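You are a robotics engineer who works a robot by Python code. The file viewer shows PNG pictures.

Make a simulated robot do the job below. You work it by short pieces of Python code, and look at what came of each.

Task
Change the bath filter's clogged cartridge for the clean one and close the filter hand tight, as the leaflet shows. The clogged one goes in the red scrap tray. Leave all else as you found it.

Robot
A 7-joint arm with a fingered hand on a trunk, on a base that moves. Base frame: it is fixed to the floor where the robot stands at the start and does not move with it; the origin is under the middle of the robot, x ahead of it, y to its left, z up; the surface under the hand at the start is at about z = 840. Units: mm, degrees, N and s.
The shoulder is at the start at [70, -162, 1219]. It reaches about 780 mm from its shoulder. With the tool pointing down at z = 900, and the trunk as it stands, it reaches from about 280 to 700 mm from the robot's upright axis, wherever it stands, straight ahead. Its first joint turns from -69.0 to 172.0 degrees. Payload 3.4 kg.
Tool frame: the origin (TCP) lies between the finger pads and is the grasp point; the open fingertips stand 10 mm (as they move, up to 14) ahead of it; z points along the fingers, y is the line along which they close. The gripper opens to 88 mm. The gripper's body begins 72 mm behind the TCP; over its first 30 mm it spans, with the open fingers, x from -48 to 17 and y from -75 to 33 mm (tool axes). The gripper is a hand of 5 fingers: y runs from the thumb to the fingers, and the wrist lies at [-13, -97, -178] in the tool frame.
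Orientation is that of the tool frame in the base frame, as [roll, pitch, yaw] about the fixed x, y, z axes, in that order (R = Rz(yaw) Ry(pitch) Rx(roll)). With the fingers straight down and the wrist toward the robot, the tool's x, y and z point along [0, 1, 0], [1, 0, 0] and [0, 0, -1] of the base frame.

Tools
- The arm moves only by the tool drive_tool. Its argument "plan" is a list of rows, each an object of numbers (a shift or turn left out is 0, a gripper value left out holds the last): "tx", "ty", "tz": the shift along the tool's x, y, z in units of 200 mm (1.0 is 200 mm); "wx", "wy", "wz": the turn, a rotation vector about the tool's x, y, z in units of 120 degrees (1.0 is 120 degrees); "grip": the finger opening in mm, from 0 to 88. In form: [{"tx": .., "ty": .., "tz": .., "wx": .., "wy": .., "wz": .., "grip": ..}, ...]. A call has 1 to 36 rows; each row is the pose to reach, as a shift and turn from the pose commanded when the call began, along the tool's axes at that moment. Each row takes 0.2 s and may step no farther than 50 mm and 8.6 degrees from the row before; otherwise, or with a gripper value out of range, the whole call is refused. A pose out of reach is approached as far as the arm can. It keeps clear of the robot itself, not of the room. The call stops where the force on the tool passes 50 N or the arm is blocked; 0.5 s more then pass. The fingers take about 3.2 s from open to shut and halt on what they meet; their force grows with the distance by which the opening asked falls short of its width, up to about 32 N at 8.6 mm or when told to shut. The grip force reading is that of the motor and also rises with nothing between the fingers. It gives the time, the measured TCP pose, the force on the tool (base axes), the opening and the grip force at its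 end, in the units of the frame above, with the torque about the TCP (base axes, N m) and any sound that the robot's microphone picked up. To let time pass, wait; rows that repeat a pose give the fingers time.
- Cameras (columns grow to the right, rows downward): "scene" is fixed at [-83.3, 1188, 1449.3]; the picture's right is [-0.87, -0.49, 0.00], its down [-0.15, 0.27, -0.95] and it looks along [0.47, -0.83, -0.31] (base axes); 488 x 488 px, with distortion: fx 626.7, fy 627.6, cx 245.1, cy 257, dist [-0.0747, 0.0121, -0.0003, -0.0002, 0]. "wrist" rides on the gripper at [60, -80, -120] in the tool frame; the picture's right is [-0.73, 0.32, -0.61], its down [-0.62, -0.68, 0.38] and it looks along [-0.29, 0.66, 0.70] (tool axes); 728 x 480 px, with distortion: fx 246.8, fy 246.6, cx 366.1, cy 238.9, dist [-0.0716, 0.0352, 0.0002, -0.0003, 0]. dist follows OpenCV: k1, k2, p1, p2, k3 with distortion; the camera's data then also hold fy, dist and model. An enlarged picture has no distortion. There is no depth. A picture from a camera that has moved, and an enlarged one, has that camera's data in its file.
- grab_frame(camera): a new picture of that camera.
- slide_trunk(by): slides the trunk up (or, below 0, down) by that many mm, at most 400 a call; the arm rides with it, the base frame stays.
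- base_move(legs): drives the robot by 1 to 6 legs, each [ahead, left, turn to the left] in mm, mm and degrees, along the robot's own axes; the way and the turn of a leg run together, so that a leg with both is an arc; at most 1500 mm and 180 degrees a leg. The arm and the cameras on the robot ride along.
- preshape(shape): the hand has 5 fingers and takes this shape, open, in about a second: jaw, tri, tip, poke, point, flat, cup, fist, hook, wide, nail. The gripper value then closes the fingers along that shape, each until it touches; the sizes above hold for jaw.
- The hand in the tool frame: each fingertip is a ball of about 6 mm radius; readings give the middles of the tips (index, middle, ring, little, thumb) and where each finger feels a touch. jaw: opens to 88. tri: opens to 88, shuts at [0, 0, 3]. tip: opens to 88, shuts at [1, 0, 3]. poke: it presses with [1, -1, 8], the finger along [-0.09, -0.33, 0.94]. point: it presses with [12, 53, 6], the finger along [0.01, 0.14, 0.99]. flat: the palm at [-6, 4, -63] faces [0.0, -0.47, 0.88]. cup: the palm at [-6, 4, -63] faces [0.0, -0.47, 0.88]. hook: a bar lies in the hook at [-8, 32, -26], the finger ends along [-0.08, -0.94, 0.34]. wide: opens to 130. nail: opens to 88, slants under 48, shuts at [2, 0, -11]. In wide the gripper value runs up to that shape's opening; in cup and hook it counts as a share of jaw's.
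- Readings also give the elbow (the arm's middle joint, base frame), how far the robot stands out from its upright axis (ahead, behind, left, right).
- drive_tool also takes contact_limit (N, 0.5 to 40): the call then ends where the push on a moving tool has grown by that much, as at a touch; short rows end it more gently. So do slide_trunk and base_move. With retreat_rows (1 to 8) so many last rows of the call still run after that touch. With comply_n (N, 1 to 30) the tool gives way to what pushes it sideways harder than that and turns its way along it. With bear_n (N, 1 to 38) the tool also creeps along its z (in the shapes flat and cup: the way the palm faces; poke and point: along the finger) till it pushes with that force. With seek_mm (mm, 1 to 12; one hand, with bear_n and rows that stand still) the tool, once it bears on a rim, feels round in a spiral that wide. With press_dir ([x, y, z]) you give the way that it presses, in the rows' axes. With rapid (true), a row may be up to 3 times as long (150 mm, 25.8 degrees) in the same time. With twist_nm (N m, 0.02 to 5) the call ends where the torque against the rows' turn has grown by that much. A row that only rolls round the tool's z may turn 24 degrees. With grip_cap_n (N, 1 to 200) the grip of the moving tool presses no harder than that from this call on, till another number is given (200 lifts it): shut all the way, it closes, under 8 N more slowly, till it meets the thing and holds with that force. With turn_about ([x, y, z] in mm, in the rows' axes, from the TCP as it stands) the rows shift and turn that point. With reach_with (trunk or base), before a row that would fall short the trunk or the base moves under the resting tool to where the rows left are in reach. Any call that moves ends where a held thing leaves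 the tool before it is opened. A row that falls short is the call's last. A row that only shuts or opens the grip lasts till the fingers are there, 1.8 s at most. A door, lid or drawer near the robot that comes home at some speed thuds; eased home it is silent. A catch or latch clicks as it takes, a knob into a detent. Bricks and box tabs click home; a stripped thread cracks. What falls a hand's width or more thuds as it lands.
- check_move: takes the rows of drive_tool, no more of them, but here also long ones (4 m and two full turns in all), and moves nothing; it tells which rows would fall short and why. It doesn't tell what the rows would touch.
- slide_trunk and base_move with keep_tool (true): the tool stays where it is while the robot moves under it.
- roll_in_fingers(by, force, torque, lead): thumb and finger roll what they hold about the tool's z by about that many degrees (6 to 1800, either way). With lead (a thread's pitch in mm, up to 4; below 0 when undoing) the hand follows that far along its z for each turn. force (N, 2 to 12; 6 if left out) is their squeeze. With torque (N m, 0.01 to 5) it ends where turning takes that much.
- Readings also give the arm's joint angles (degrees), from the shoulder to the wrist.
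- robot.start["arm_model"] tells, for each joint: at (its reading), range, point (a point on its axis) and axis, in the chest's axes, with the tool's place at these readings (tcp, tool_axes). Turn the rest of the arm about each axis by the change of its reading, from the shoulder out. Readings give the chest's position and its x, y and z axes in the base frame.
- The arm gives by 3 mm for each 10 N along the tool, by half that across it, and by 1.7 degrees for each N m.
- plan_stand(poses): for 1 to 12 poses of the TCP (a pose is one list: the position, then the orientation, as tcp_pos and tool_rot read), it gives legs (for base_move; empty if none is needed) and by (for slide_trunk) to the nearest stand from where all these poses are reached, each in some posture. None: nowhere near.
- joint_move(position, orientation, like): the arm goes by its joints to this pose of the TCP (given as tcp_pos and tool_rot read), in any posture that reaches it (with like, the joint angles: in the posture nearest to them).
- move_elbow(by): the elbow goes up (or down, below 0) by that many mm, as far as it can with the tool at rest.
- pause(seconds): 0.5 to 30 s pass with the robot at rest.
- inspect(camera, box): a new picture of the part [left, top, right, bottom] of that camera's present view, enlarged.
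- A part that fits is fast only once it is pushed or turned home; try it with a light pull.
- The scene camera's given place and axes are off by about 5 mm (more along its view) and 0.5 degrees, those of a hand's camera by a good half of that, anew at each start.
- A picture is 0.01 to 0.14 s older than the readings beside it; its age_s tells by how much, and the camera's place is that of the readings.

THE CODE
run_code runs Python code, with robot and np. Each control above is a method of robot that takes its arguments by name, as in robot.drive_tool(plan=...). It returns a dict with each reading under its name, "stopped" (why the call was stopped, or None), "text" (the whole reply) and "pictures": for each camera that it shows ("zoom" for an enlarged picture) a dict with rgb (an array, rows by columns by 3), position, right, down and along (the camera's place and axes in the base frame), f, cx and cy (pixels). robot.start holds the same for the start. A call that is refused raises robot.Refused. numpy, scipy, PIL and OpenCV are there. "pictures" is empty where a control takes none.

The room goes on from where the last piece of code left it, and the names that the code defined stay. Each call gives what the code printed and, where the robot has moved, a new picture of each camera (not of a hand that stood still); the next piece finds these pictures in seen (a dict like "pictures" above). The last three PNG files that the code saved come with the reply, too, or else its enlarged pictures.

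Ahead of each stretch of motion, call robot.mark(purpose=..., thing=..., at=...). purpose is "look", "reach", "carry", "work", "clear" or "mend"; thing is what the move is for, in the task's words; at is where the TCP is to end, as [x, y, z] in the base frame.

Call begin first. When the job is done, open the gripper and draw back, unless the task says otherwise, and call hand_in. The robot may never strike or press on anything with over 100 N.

Request:
begin()

```text
The code runs in /workdir/runs/start0.
time_s: 0.0
tcp_pos: [444.8, 93.4, 1170.9]
tool_rot: [-180.0, -0.2, 89.8]
force: [-0.6, 0.6, -0.3]
ft_torque: [0.0, -0.01, 0.02]
width: 87.4
finger_force: 0.0
shape: jaw
fingertips: [[5.4, 48.5, 2.3], [-9.2, 49.3, 2.9], [-22.7, 50.1, 0.1], [-35.8, 48.2, -15.8], [-0.1, -50.1, 1.3]]
joint angles: [126.4, 7.7, -102.0, 105.9, 86.0, -78.5, 98.8]
elbow: [320.8, -176.6, 1396.4]
trunk travel left (down, up): [-705.0, 235.0]
robot x, y, heading: [2.4, -1.2, 0.1]
stands out: [509.0, 261.0, 261.0, 261.0]
chest position: [2.2, -0.9, 1219.3]
chest axes: [[1.0, 0.0, -0.0008], [0.0, 1.0, 0.0007], [0.0008, -0.0007, 1.0]]
at 0 s; pictures: scene, wrist
```

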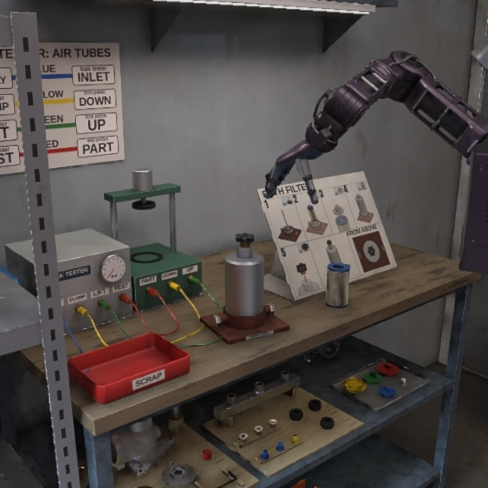

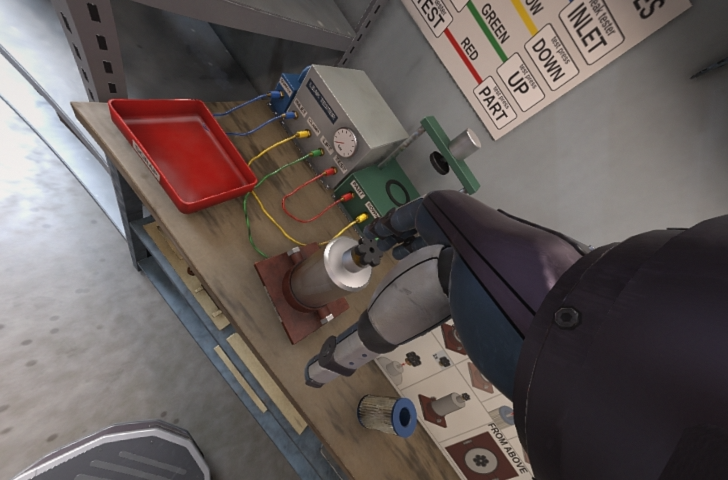

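```python
from PIL import Image
import cv2
print({k:(v if k not in ('pictures',) else None) for k,v in robot.start.items()})
z1=robot.inspect(camera='scene',box=[250,160,410,320])
z2=robot.inspect(camera='scene',box=[190,220,320,350])
z3=robot.inspect(camera='wrist',box=[360,300,540,480])
for i,z in enumerate([z1,z2,z3]):
    p=z['pictures']['zoom']; print(p['rgb'].shape,{k:v for k,v in p.items() if k!='rgb'})
    Image.fromarray(p['rgb']).save(f'z{i}.png')
```

```text
{'stopped': None, 'text': 'time_s: 0.0\ntcp_pos: [444.8, 93.4, 1170.9]\ntool_rot: [-180.0, -0.2, 89.8]\nforce: [-0.6, 0.6, -0.3]\nft_torque: [0.0, -0.01, 0.02]\nwidth: 87.4\nfinger_force: 0.0\nshape: jaw\nfingertips: [[5.4, 48.5, 2.3], [-9.2, 49.3, 2.9], [-22.7, 50.1, 0.1], [-35.8, 48.2, -15.8], [-0.1, -50.1, 1.3]]\njoint angles: [126.4, 7.7, -102.0, 105.9, 86.0, -78.5, 98.8]\nelbow: [320.8, -176.6, 1396.4]\ntrunk travel left (down, up): [-705.0, 235.0]\nrobot x, y, heading: [2.4, -1.2, 0.1]\nstands out: [509.0, 261.0, 261.0, 261.0]\nchest position: [2.2, -0.9, 1219.3]\nchest axes: [[1.0, 0.0, -0.0008], [0.0, 1.0, 0.0007], [0.0008, -0.0007, 1.0]]', 'time_s': 0.0, 'tcp_pos': [444.8, 93.4, 1170.9], 'tool_rot': [-180.0, -0.2, 89.8], 'force': [-0.6, 0.6, -0.3], 'ft_torque': [0.0, -0.01, 0.02], 'width': 87.4, 'finger_force': 0.0, 'shape': 'jaw', 'fingertips': [[5.4, 48.5, 2.3], [-9.2, 49.3, 2.9], [-22.7, 50.1, 0.1], [-35.8, 48.2, -15.8], [-0.1, -50.1, 1.3]], 'joint angles': [126.4, 7.7, -102.0, 105.9, 86.0, -78.5, 98.8], 'elbow': [320.8, -176.6, 1396.4], 'trunk travel left (down, up)': [-705.0, 235.0], 'robot x, y, heading': [2.4, -1.2, 0.1], 'stands out': [509.0, 261.0, 261.0, 261.0], 'chest position': [2.2, -0.9, 1219.3], 'chest axes': [[1.0, 0.0, -0.0008], [0.0, 1.0, 0.0007], [0.0008, -0.0007, 1.0]], 'pictures':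 None, 'arm_model': {'at': [126.44, 7.74, -102.0, 105.91, 86.01, -78.48, 98.77], 'range': [[-66.0, 170.0], [-23.0, 147.0], [-147.0, 147.0], [2.0, 144.0], [-164.0, 164.0], [-81.0, 81.0], [-172.0, 172.0]], 'point': [[69.1, -94.3, 0.1], [69.1, -160.8, 0.2], [142.9, -173.3, 54.8], [321.8, -174.7, 179.6], [345.6, -89.8, 174.4], [346.0, 82.2, 130.4], [379.2, 82.2, 86.6]], 'axis': [[0.0, -1.0, 0.0007], [0.5945, -0.0005, -0.8041], [0.7968, -0.1342, 0.5892], [-0.559, 0.2066, 0.803], [0.0024, 0.9688, -0.2477], [0.7882, 0.1506, 0.5967], [0.6035, 0.0009, -0.7974]], 'slides': [False, False, False, False, False, False, False], 'tcp': [443.3, 95.0, -47.2], 'tool_axes': [[0.001, 1.0, 0.0019], [1.0, -0.001, 0.0021], [0.0021, 0.0018, -1.0]]}}
(488, 488, 3) {'position': array([ -83.3, 1188. , 1449.3]), 'right': array([-0.8699, -0.4931,  0.    ]), 'down': array([-0.155 ,  0.2734, -0.9493]), 'along': array([ 0.4681, -0.8259, -0.3143]), 'f': 1897.3, 'cx': -14.9, 'cy': 295.7, 'age_s': 0.066}
(488, 488, 3) {'position': array([ -83.3, 1188. , 1449.3]), 'right': array([-0.8699, -0.4931,  0.    ]), 'down': array([-0.155 ,  0.2734, -0.9493]), 'along': array([ 0.4681, -0.8259, -0.3143]), 'f': 2347.2, 'cx': 206.6, 'cy': 138.8, 'age_s': 0.066}
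(479, 728, 3) {'position': array([ 365. ,  151.7, 1291.5]), 'right': array([ 0.3216, -0.7268,  0.6069]), 'down': array([-0.6807, -0.6231, -0.3853]), 'along': array([ 0.6582, -0.2892, -0.695 ]), 'f': 626.1, 'cx': 142.9, 'cy': -155.9, 'age_s': 0.039}
at 0 s; pictures: z0.png, z1.png, z2.png
```

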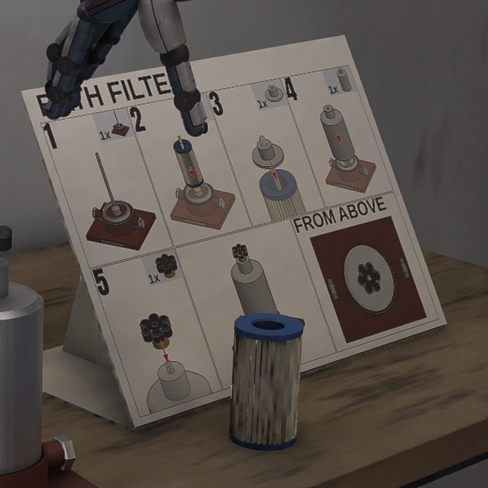

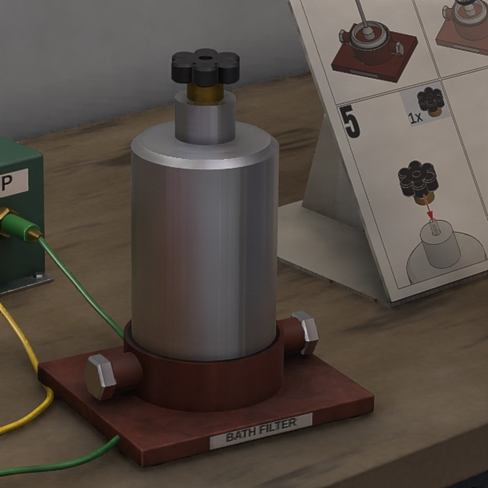

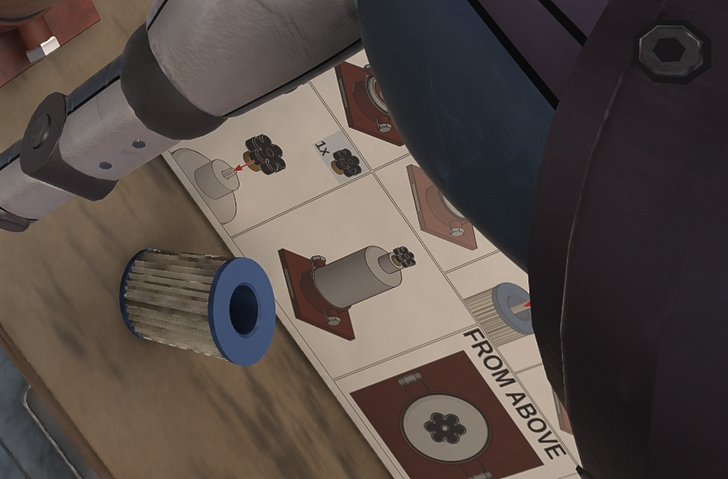

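```python
def zoom(cam,box,name=None,scale=1):
    z=robot.inspect(camera=cam,box=box)['pictures']['zoom']
    if name:
        im=Image.fromarray(z['rgb'])
        if scale!=1: im=im.resize((int(im.width*scale),int(im.height*scale)),Image.LANCZOS)
        im.save(name)
    return z
a=zoom('scene',[262,185,332,255],'z0.png',2)
b=zoom('scene',[315,172,385,242],'z1.png',2)
c=zoom('scene',[270,225,370,325],'z2.png',2)
```

```text
at 0 s; pictures: z0.png, z1.png, z2.png
```

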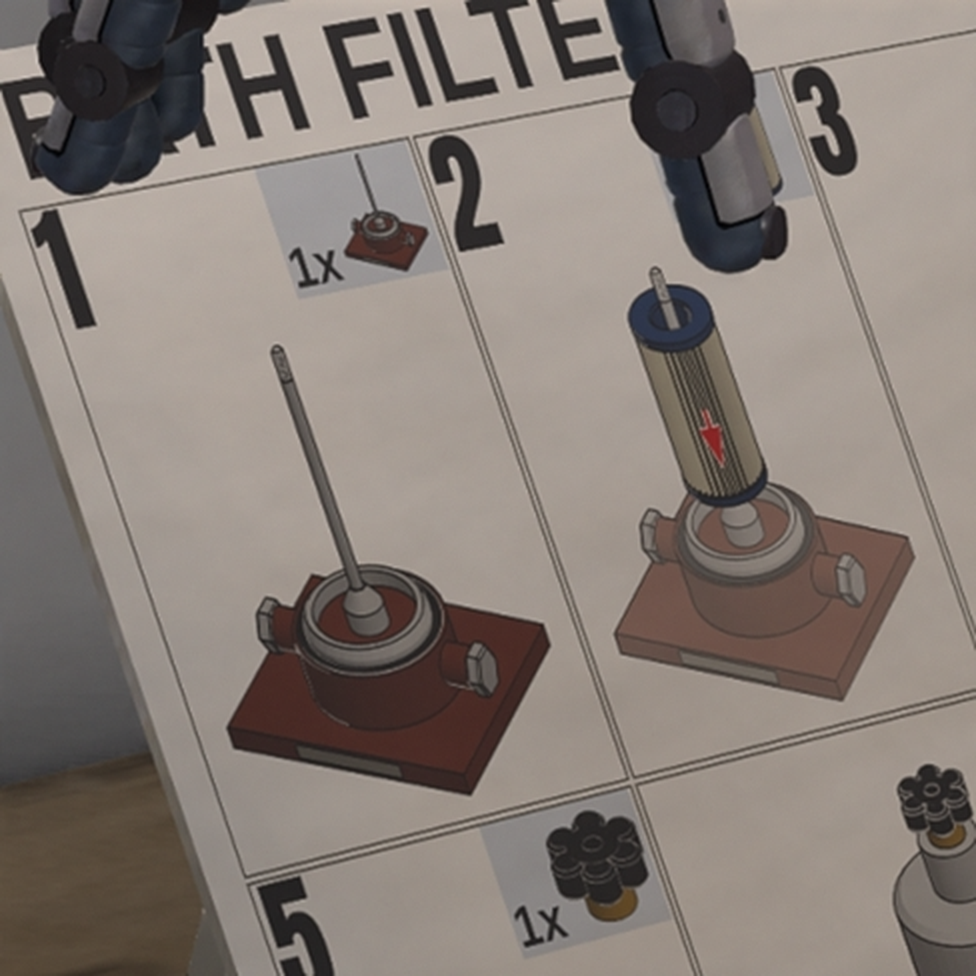

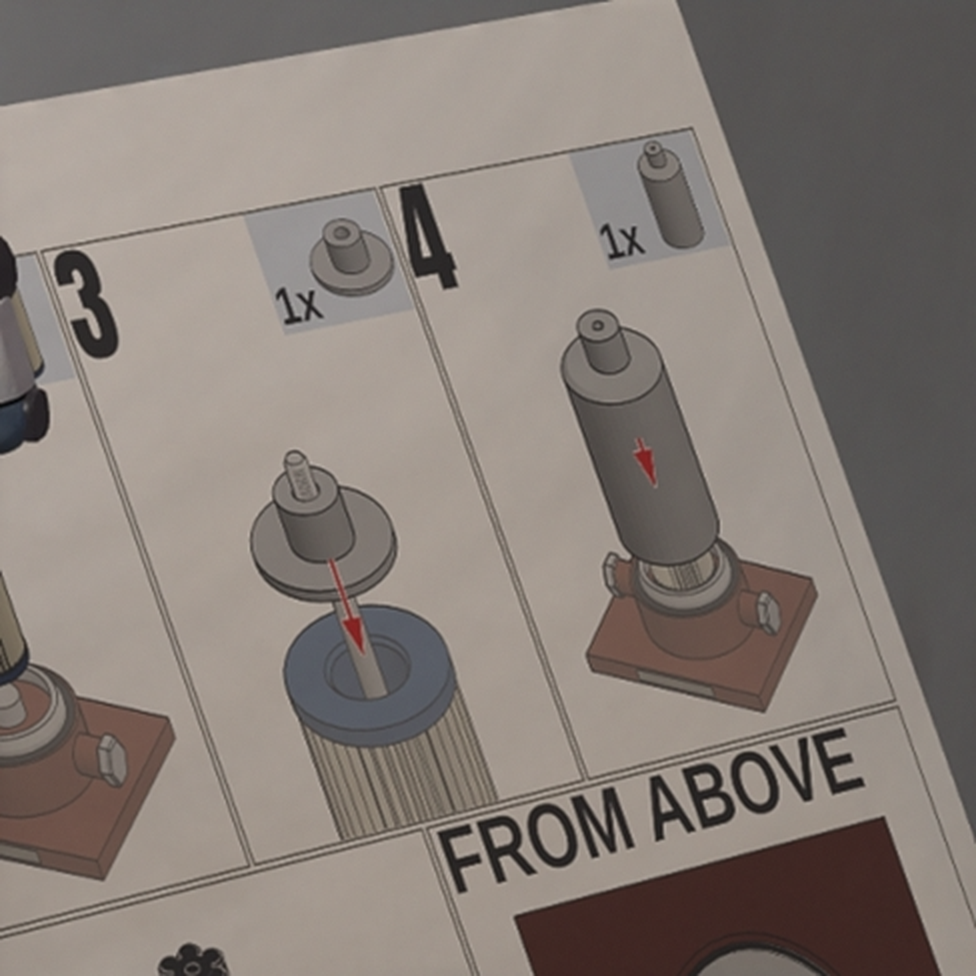

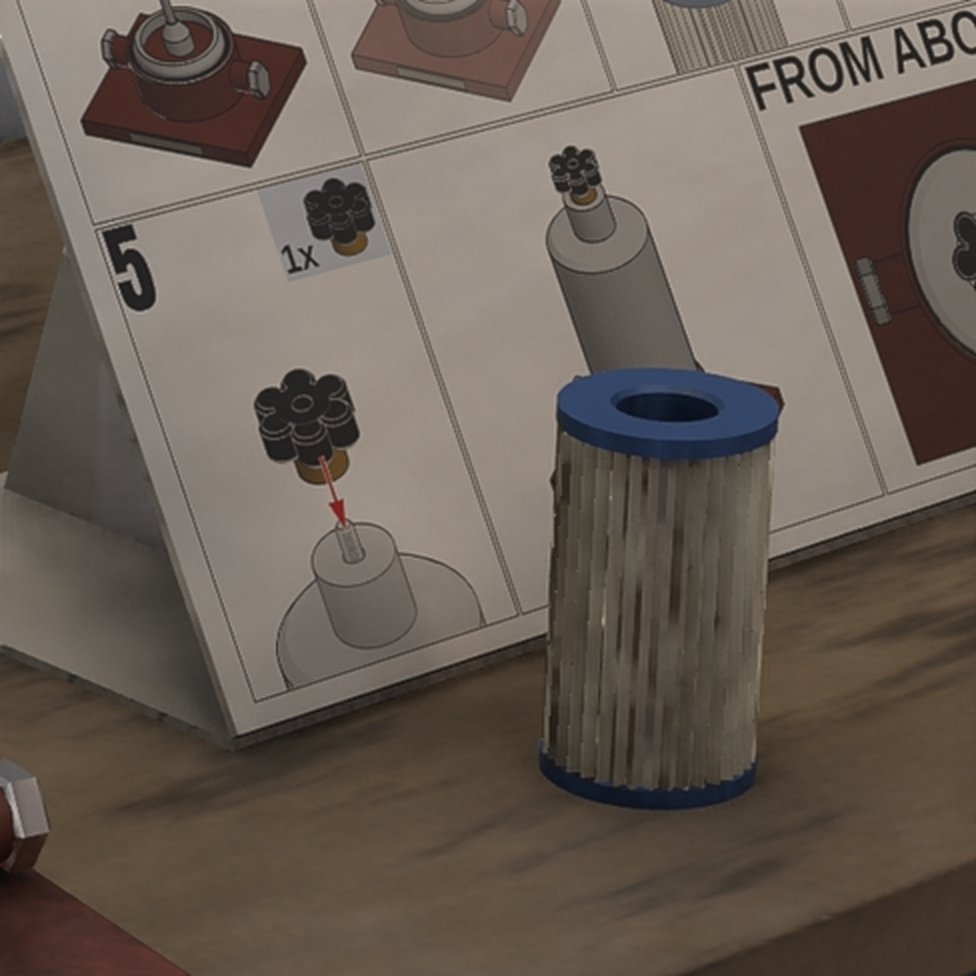

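```python
S1=zoom('scene',[215,225,275,285],'z0.png',2)
W1=zoom('wrist',[290,205,410,325],'z1.png',2)
W2=zoom('wrist',[230,220,410,360],'z2.png',2)
for z in (S1,W1,W2): print(z['rgb'].shape,{k:v for k,v in z.items() if k!='rgb'})
print({c:{k:v for k,v in robot.start['pictures'][c].items() if k!='rgb'} for c in robot.start['pictures']})
```

```text
(488, 488, 3) {'position': array([ -83.3, 1188. , 1449.3]), 'right': array([-0.8699, -0.4931,  0.    ]), 'down': array([-0.155 ,  0.2734, -0.9493]), 'along': array([ 0.4681, -0.8259, -0.3143]), 'f': 5092.4, 'cx': 244.6, 'cy': 260.2, 'age_s': 0.066}
(479, 728, 3) {'position': array([ 365. ,  151.7, 1291.5]), 'right': array([ 0.3216, -0.7268,  0.6069]), 'down': array([-0.6807, -0.6231, -0.3853]), 'along': array([ 0.6582, -0.2892, -0.695 ]), 'f': 972.2, 'cx': 428.5, 'cy': 134.6, 'age_s': 0.039}
(479, 728, 3) {'position': array([ 365. ,  151.7, 1291.5]), 'right': array([ 0.3216, -0.7268,  0.6069]), 'down': array([-0.6807, -0.6231, -0.3853]), 'along': array([ 0.6582, -0.2892, -0.695 ]), 'f': 820.3, 'cx': 522.5, 'cy': 64.2, 'age_s': 0.039}
{'scene': {'position': array([ -83.3, 1188. , 1449.3]), 'right': array([-0.8699, -0.4931,  0.    ]), 'down': array([-0.155 ,  0.2734, -0.9493]), 'along': array([ 0.4681, -0.8259, -0.3143]), 'f': 626.7, 'cx': 245.1, 'cy': 257.0, 'fy': 627.6, 'dist': array([-0.0747,  0.0121, -0.0003, -0.0002,  0.    ]), 'model': 'radial', 'age_s': 0.066}, 'wrist': {'position': array([ 365. ,  151.7, 1291.5]), 'right': array([ 0.3216, -0.7268,  0.6069]), 'down': array([-0.6807, -0.6231, -0.3853]), 'along': array([ 0.6582, -0.2892, -0.695 ]), 'f': 246.8, 'cx': 366.1, 'cy': 238.9, 'fy': 246.6, 'dist': array([-0.0716,  0.0352,  0.0002, -0.0003,  0.    ]), 'model': 'radial', 'age_s': 0.039}}
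at 0 s; pictures: z0.png, z1.png, z2.png
```

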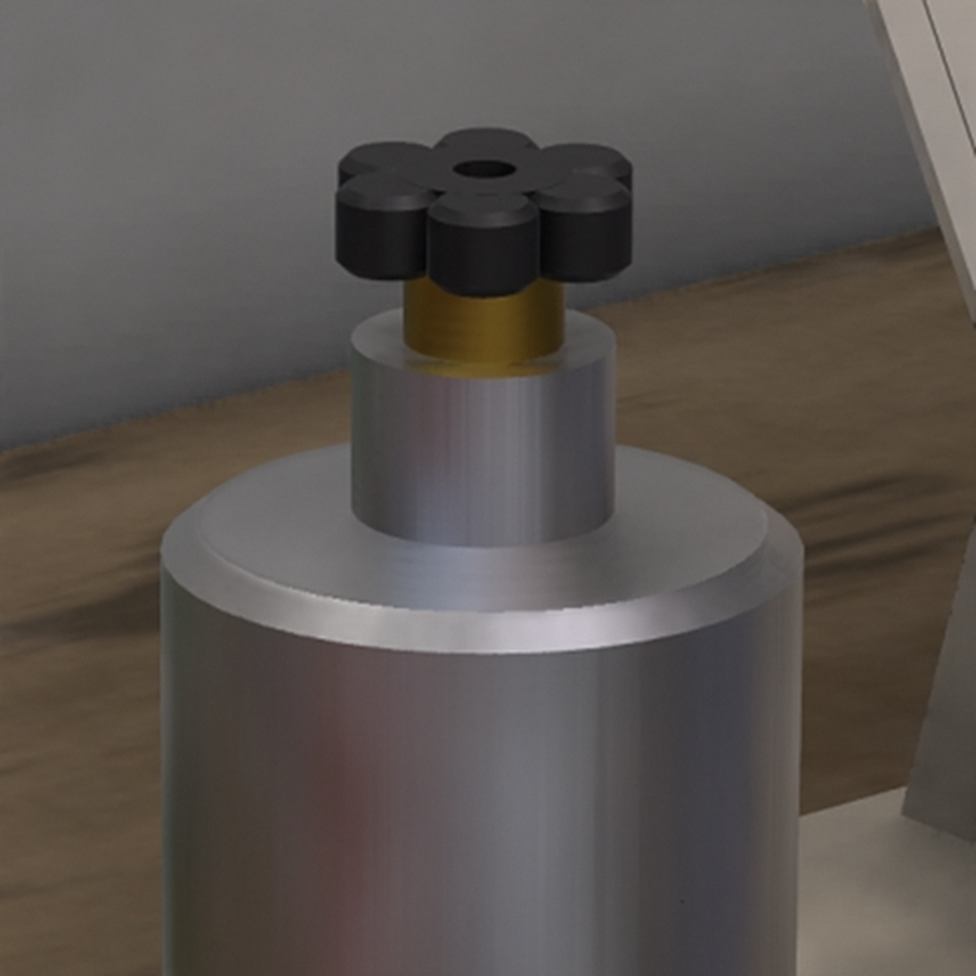

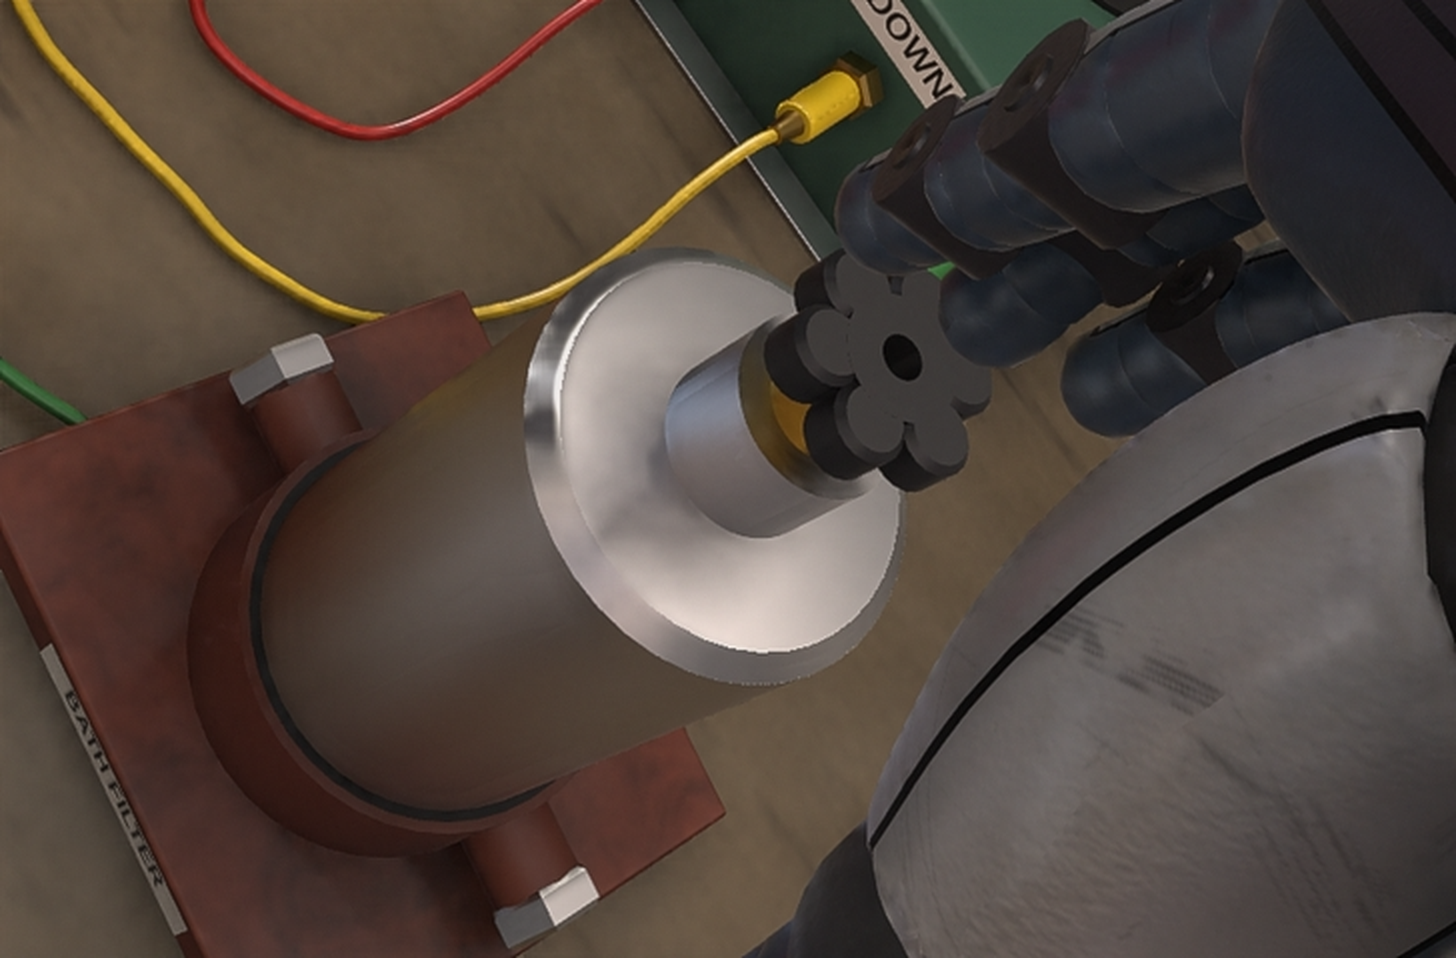

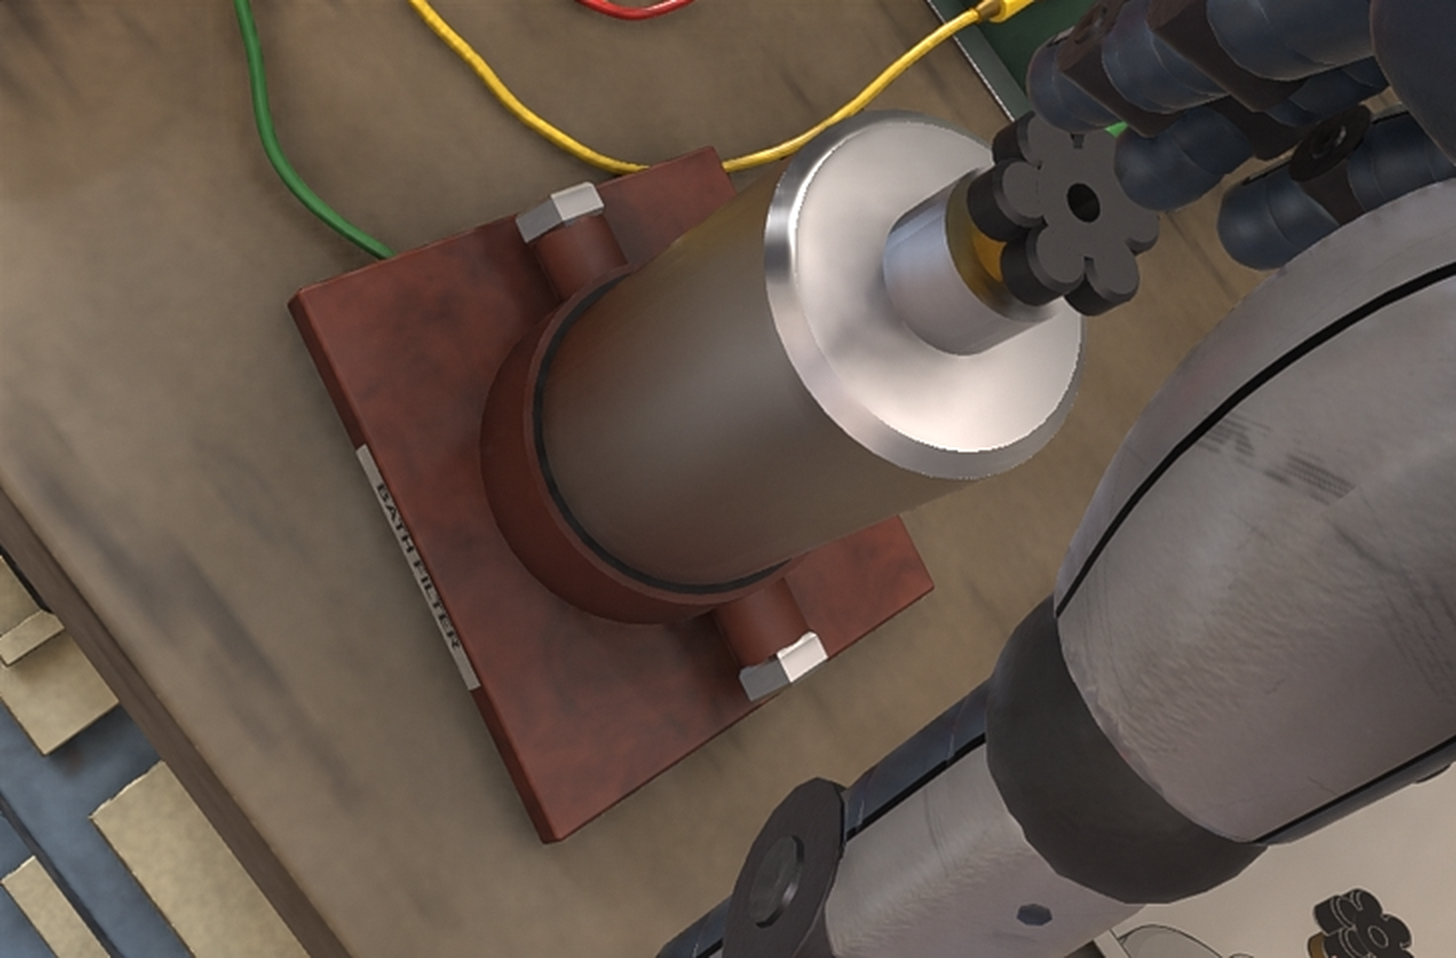

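```python
from scipy.spatial.transform import Rotation as Rot
np.set_printoptions(precision=2,suppress=True,linewidth=150)
def ray(p,u,v,s=1):
    u=(u+.5)/s-.5; v=(v+.5)/s-.5
    if 'dist' in p and p['dist'] is not None:
        K=np.array([[p['f'],0,p['cx']],[0,p.get('fy',p['f']),p['cy']],[0,0,1.]])
        x,y=cv2.undistortPoints(np.array([[[u,v]]],float),K,np.array(p['dist'],float))[0,0]
    else: x=(u-p['cx'])/p['f']; y=(v-p['cy'])/p['f']
    d=np.array(p['right'])*x+np.array(p['down'])*y+np.array(p['along'])
    return np.array(p['position'],float),d/np.linalg.norm(d)
def proj(p,X,s=1):
    X=np.atleast_2d(X)-p['position']
    c=np.stack([X@p['right'],X@p['down'],X@p['along']],1)
    x=c[:,0]/c[:,2];y=c[:,1]/c[:,2]
    if 'dist' in p and p['dist'] is not None:
        k1,k2,p1,p2,k3=p['dist'];r2=x*x+y*y;k=1+k1*r2+k2*r2**2+k3*r2**3
        x,y=x*k+2*p1*x*y+p2*(r2+2*x*x),y*k+p1*(r2+2*y*y)+2*p2*x*y
    uv=np.stack([x*p['f']+p['cx'],y*p.get('fy',p['f'])+p['cy']],1)
    return (uv+.5)*s-.5
def tri(*rs):
    A=np.zeros((3,3));b=np.zeros(3)
    for o,d in rs:
        M=np.eye(3)-np.outer(d,d);A+=M;b+=M@o
    X=np.linalg.solve(A,b)
    return X,[round(float(np.linalg.norm(np.cross(X-o,d))),2) for o,d in rs]
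def onz(r,z):
    o,d=r;return o+d*(z-o[2])/d[2]
print('knob top',tri(ray(S1,484,168,2),ray(W1,902,357,2)))
Z2=z2['pictures']['zoom'];Z1=z1['pictures']['zoom'];Z3=z3['pictures']['zoom']
print('corner FL',tri(ray(Z2,141,453),ray(W2,300,292,2)))
print('corner FR',tri(ray(Z2,374,398),ray(W2,556,839,2)))
print('corner BL',tri(ray(Z2,38,365),ray(W2,712,147,2)))
print('cart top',tri(ray(c,667,404,2),ray(Z3,244,309)))
SC=robot.start['pictures']['scene'];WR=robot.start['pictures']['wrist']
for n,s_,w_ in [('tray FL',(103,388),(110,100)),('tray FR',(190,355),(186,211)),('tray BR',(153,334),(257,184)),('tray BL',(66,360),(200,99))]:
    print(n,tri(ray(SC,*s_),ray(WR,*w_)))
print('leaflet corner',onz(ray(c,234,745,2),840),onz(ray(Z1,447,324),840))
print('table', [onz(ray(SC,*q),840) for q in [(95,421),(480,273),(390,240)]])
print('table W', [onz(ray(WR,*q),840) for q in [(75,104),(230,300),(350,478)]])
```

```text
knob top (array([ 568.32,   43.39, 1064.71]), [2.2, 2.2])
corner FL (array([555.21, 141.98, 854.41]), [2.2, 2.2])
corner FR (array([473.89,   6.62, 853.07]), [3.81, 3.81])
corner BL (array([670.99,  73.2 , 858.08]), [2.03, 2.03])
cart top (array([ 442.28, -198.49,  938.9 ]), [5.24, 5.24])
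tray FL (array([622.25, 460.99, 880.86]), [2.69, 2.69])
tray FR (array([554.26, 276.58, 877.87]), [3.66, 3.66])
tray BR (array([679.67, 235.66, 878.29]), [1.0, 1.0])
tray BL (array([749.14, 420.34, 882.15]), [0.8, 0.8])
leaflet corner [ 537.86 -160.95  840.  ] [ 387.89 -559.19  840.  ]
table [array([604.49, 503.41, 840.  ]), array([ 158.57, -620.59,  840.  ]), array([ 487.66, -813.79,  840.  ])]
table W [array([608.44, 499.02, 840.  ]), array([486.2 , 136.84, 840.  ]), array([ 345.73, -196.7 ,  840.  ])]
at 0 s; pictures: none, as the robot has not moved
```

```python
def ortho(p,z=840,x0=300,x1=900,y0=-350,y1=550,s=1.3):
    xs=np.arange(x1,x0,-1/s);ys=np.arange(y1,y0,-1/s)
    Y,X=np.meshgrid(ys,xs)
    uv=proj(p,np.stack([X.ravel(),Y.ravel(),np.full(X.size,z)],1)).reshape(X.shape+(2,)).astype(np.float32)
    im=cv2.remap(p['rgb'],uv[...,0],uv[...,1],cv2.INTER_CUBIC)
    im=np.clip(im*1.4,0,255).astype(np.uint8)
    for x in range(x0,x1+1,50):
        r=int((x1-x)*s);cv2.line(im,(0,r),(im.shape[1],r),(255,255,255) if x%100==0 else (120,120,120),1);cv2.putText(im,str(x),(2,r-2),0,.45,(0,255,255),1)
    for y in range(y0,y1+1,50):
        cc=int((y1-y)*s);cv2.line(im,(cc,0),(cc,im.shape[0]),(255,255,255) if y%100==0 else (120,120,120),1);cv2.putText(im,str(y),(cc+2,12),0,.45,(0,255,255),1)
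    return im
Sbig=zoom('scene',[130,200,370,440])
Image.fromarray(ortho(Sbig)).save('o0.png');Image.fromarray(ortho(WR)).save('o1.png')
AM=robot.start['arm_model']
q0=np.array(AM['at']);QR=np.array(AM['range']);AP=np.array(AM['point']);AA=np.array(AM['axis']);AA/=np.linalg.norm(AA,axis=1)[:,None]
def rv(a,t):
    K=np.array([[0,-a[2],a[1]],[a[2],0,-a[0]],[-a[1],a[0],0]]);return np.eye(3)+np.sin(t)*K+(1-np.cos(t))*K@K
def fk(q):
    R=np.eye(3);t=np.zeros(3);P=[];A=[]
    for i in range(7):
        P.append(R@AP[i]+t);A.append(R@AA[i])
        Ri=rv(AA[i],np.radians(q[i]-q0[i]));ti=AP[i]-Ri@AP[i]
        t=R@ti+t;R=R@Ri
    return R@np.array(AM['tcp'])+t,R@np.array(AM['tool_axes']).T,np.array(P),np.array(A)
def Rdown(yaw): return Rot.from_euler('xyz',[180,0,yaw],degrees=True).as_matrix()
from scipy.optimize import least_squares
def ik(p,R,qi):
    def f(q):
        pp,RR,_,_=fk(q)
        return np.r_[pp-p,200*Rot.from_matrix(RR@R.T).as_rotvec(),0.003*(q-qi)]
    def J(q):
        pp,RR,P,A=fk(q)
        return np.r_[np.cross(A,pp-P).T*np.pi/180,200*A.T*np.pi/180,0.003*np.eye(7)]
    s=least_squares(f,np.clip(qi,QR[:,0]+1.1,QR[:,1]-1.1),J,bounds=(QR[:,0]+1,QR[:,1]-1),max_nfev=60)
    return s.x,np.linalg.norm(s.fun[:6])
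for bx,by,dz in [(0,0,0),(0,0,120),(0,0,230),(60,130,0),(60,130,120),(60,130,230),(110,200,120),(110,200,230)]:
    ch=np.array([bx,by,1219+dz]);out=[]
    for nm,P_ in [('knob',[568,43,1058]),('high',[568,43,1225]),('cart',[442,-198,925]),('tab',[470,-90,860]),('tray',[630,320,935])]:
        ok=[]
        for sg in (1,-1):
            q=q0.copy()
            for yaw in range(120,120+sg*190,sg*10):
                q,e=ik(np.array(P_)-ch,Rdown(yaw),q)
                if e>1:break
                ok.append(yaw)
        out.append((nm,(min(ok),max(ok)) if ok else None))
    print(bx,by,dz,out)
```

```text
0 0 0 [('knob', (30, 200)), ('high', (50, 180)), ('cart', (0, 260)), ('tab', (-10, 260)), ('tray', None)]
0 0 120 [('knob', (20, 200)), ('high', (30, 190)), ('cart', (0, 300)), ('tab', (-30, 230)), ('tray', None)]
0 0 230 [('knob', (30, 180)), ('high', (30, 200)), ('cart', (-60, 220)), ('tab', (20, 170)), ('tray', None)]
60 130 0 [('knob', (10, 220)), ('high', (30, 190)), ('cart', (40, 240)), ('tab', (10, 300)), ('tray', (80, 170))]
60 130 120 [('knob', (-10, 230)), ('high', (10, 210)), ('cart', (-10, 300)), ('tab', (0, 300)), ('tray', (100, 140))]
60 130 230 [('knob', (-20, 230)), ('high', (0, 220)), ('cart', (-60, 300)), ('tab', (-40, 190)), ('tray', None)]
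110 200 120 [('knob', (-10, 250)), ('high', (10, 210)), ('cart', (110, 270)), ('tab', (10, 300)), ('tray', (50, 190))]
110 200 230 [('knob', (0, 300)), ('high', (-20, 240)), ('cart', (70, 300)), ('tab', (-60, 200)), ('tray', (80, 150))]
at 0 s; pictures: o0.png, o1.png
```

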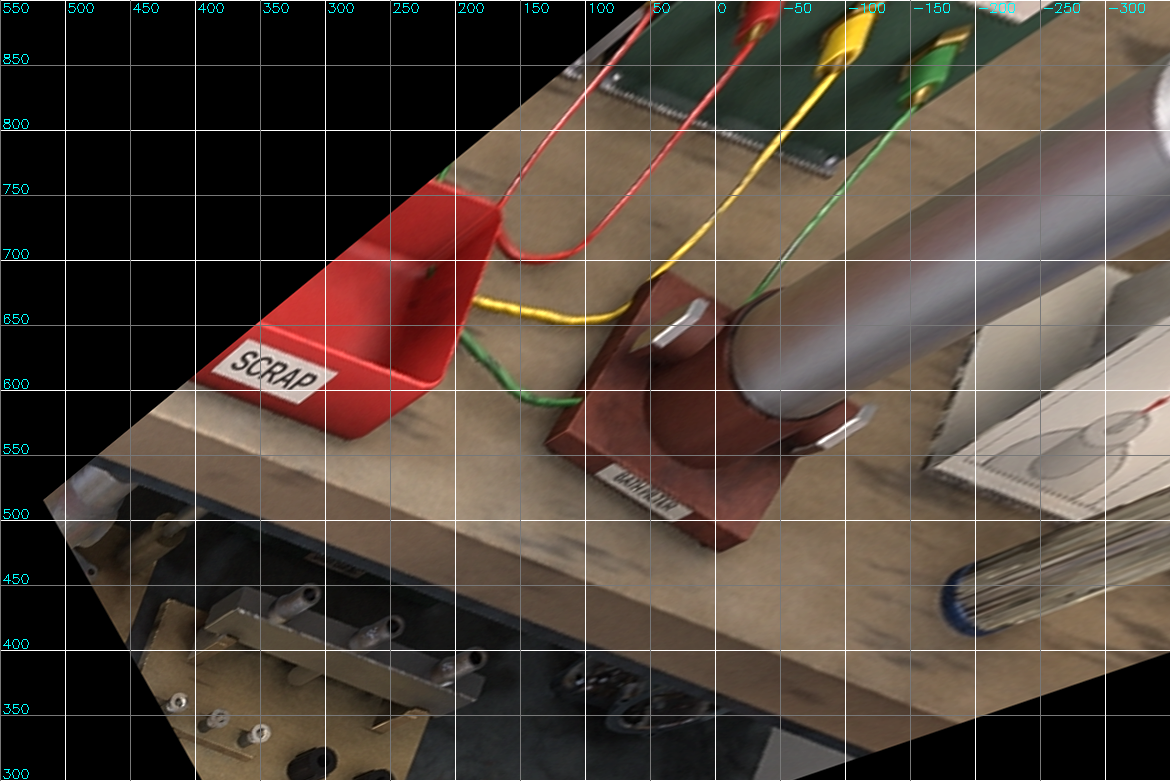

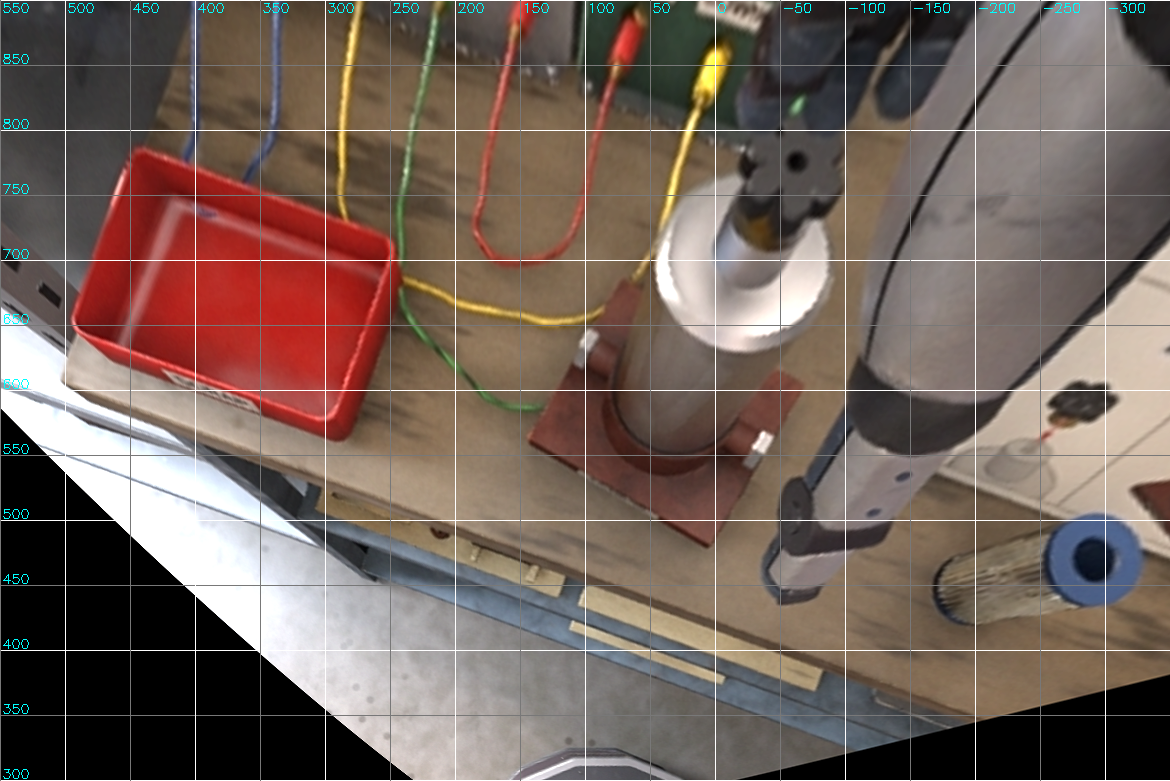

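```python
poses=[[568,43,1060,180,0,100],[568,43,1060,180,0,190],[568,43,1240,180,0,130],[440,-195,925,180,0,105],[440,-62,858,180,0,120],[510,-98,985,180,0,125],[570,218,855,180,0,130],[640,330,925,180,0,130],[640,330,1050,180,0,130]]
print(robot.plan_stand(poses=poses))
for bx,by,dz in [(80,130,60),(100,130,80),(100,160,80),(110,170,100),(100,160,0)]:
    ch=np.array([bx,by,1219+dz]);print(bx,by,dz)
    for P_ in poses:
        q,e=ik(np.array(P_[:3])-ch,Rdown(P_[5]),np.array([90,20,-80,90,80,-50,80.]))
        print('   ',P_[:3],P_[5],q.round(0),round(e,1),(fk(q)[2][3]+ch).round(0))
print(tri(ray(SC,257,189),(np.array([538,-161,840.]),np.array([.93*.4,-.37*.4,1])/np.linalg.norm([.93*.4,-.37*.4,1]))))
H1=zoom('scene',[255,140,335,220],'z0.png',2)
H2=zoom('wrist',[290,200,450,400],'z1.png',2)
```

```text
{'stopped': None, 'text': 'legs: [[150.0, 150.0, 0.0]]\nby: 0.0', 'legs': [[150.0, 150.0, 0.0]], 'by': 0.0, 'pictures': {}}
80 130 60
    [568, 43, 1060] 100 [ 89.  45. -98. 121.  49. -70.  75.] 0.0 [ 386. -231. 1273.]
    [568, 43, 1060] 190 [ 80.  42. -83.  88. 115. -69. -60.] 0.0 [ 394. -217. 1242.]
    [568, 43, 1240] 130 [102.  48. -78. 109.  90. -73.  25.] 0.0 [ 371. -241. 1334.]
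    [440, -195, 925] 105 [  64.   90. -106.  121.   31.  -24.   51.] 0.0 [ 170. -340. 1261.]
    [440, -62, 858] 120 [  50.   68. -100.  120.   10.  -34.   63.] 0.0 [ 252. -308. 1185.]
    [510, -98, 985] 125 [  77.   76. -101.  120.   64.  -36.   19.] 0.0 [ 249. -323. 1252.]
    [570, 218, 855] 130 [  65.   14. -105.   83.   34.  -41.   57.] 0.0 [ 424.  -79. 1143.]
    [640, 330, 925] 130 [ 70. -10. -96.  49.  57. -42.  32.] 0.0 [ 430.   51. 1175.]
    [640, 330, 1050] 130 [ 87.  -6. -97.  63.  69. -51.  38.] 0.0 [ 453.   27. 1260.]
100 130 80
    [568, 43, 1060] 100 [ 86.  46. -99. 125.  44. -72.  79.] 0.0 [ 402. -235. 1279.]
    [568, 43, 1060] 190 [ 73.  44. -77.  94. 109. -70. -57.] 0.0 [ 402. -226. 1236.]
    [568, 43, 1240] 130 [104.  51. -83. 116.  89. -69.  29.] 0.0 [ 378. -252. 1356.]
    [440, -195, 925] 105 [  62.   90. -109.  121.   17.  -22.   63.] 0.0 [ 187. -340. 1279.]
    [440, -62, 858] 120 [ 43.  68. -99. 120.   2. -34.  67.] 0.0 [ 263. -307. 1193.]
    [510, -98, 985] 125 [  75.   77. -103.  122.   56.  -33.   24.] 0.0 [ 260. -326. 1268.]
    [570, 218, 855] 130 [  58.   15. -100.   84.   28.  -44.   55.] 0.0 [ 427.  -84. 1134.]
    [640, 330, 925] 130 [ 68.  -8. -99.  54.  52. -42.  39.] 0.0 [ 448.   42. 1184.]
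    [640, 330, 1050] 130 [ 84.  -4. -96.  69.  62. -53.  43.] 0.0 [ 473.   18. 1264.]
100 160 80
    [568, 43, 1060] 100 [ 85.  52. -98. 126.  45. -69.  74.] 0.0 [ 380. -228. 1278.]
    [568, 43, 1060] 190 [ 75.  48. -79.  93. 112. -70. -62.] 0.0 [ 390. -211. 1244.]
    [568, 43, 1240] 130 [100.  55. -78. 116.  90. -72.  23.] 0.0 [ 364. -239. 1340.]
    [440, -195, 925] 105 [  63.   92. -110.  116.   27.  -16.   52.] 0.0 [ 177. -311. 1285.]
    [440, -62, 858] 120 [ 42.  72. -97. 117.   3. -27.  65.] 0.0 [ 249. -286. 1206.]
    [510, -98, 985] 125 [  74.   81. -102.  119.   66.  -30.   12.] 0.0 [ 242. -301. 1272.]
    [570, 218, 855] 130 [  63.   19. -107.   88.   27.  -40.   61.] 0.0 [ 433.  -76. 1154.]
    [640, 330, 925] 130 [ 68.  -2. -97.  62.  49. -43.  40.] 0.0 [ 453.   38. 1180.]
    [640, 330, 1050] 130 [  87.    1. -101.   76.   64.  -50.   47.] 0.0 [ 478.   19. 1280.]
110 170 100
    [568, 43, 1060] 100 [ 82.  54. -99. 127.  41. -67.  75.] 0.0 [ 379. -226. 1286.]
    [568, 43, 1060] 190 [ 69.  50. -76.  95. 109. -70. -63.] 0.0 [ 388. -209. 1248.]
    [568, 43, 1240] 130 [100.  59. -81. 119.  89. -68.  24.] 0.0 [ 360. -241. 1355.]
    [440, -195, 925] 105 [  62.   91. -114.  112.   13.  -13.   66.] 0.0 [ 191. -300. 1300.]
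    [440, -62, 858] 120 [ 35.  72. -93. 114.  -2. -25.  68.] 0.0 [ 250. -275. 1217.]
    [510, -98, 985] 125 [  72.   81. -105.  117.   64.  -26.   11.] 0.0 [ 247. -292. 1290.]
    [570, 218, 855] 130 [  59.   20. -105.   87.   24.  -40.   60.] 0.0 [ 431.  -73. 1157.]
    [640, 330, 925] 130 [ 66.  -0. -99.  64.  46. -42.  44.] 0.0 [ 460.   38. 1192.]
    [640, 330, 1050] 130 [ 83.   4. -99.  80.  58. -51.  49.] 0.0 [ 487.   16. 1279.]
100 160 0
    [568, 43, 1060] 100 [100.  53. -97. 127.  60. -72.  71.] 0.0 [ 376. -229. 1251.]
    [568, 43, 1060] 190 [ 89.  49. -85.  94. 121. -73. -58.] 0.0 [ 394. -215. 1218.]
    [568, 43, 1240] 130 [110.  51. -75. 107.  99. -80.  21.] 0.0 [ 370. -223. 1299.]
    [440, -195, 925] 105 [ 66. 102. -97. 125.  60. -27.  23.] 0.0 [ 134. -309. 1231.]
    [440, -62, 858] 120 [  60.   81. -105.  131.   21.  -33.   54.] 0.0 [ 231. -301. 1175.]
    [510, -98, 985] 125 [ 80.  85. -91. 124.  78. -44.   7.] 0.0 [ 222. -306. 1209.]
    [570, 218, 855] 130 [  73.   22. -106.  100.   36.  -48.   61.] 0.0 [ 450.  -94. 1125.]
    [640, 330, 925] 130 [ 78.   1. -96.  72.  55. -51.  43.] 0.0 [ 471.   21. 1151.]
    [640, 330, 1050] 130 [ 95.   2. -96.  78.  72. -56.  43.] 0.0 [ 478.   14. 1246.]
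(array([ 652.13, -195.83, 1115.65]), [12.63, 12.63])
at 0 s; pictures: scene, wrist, z0.png, z1.png
```

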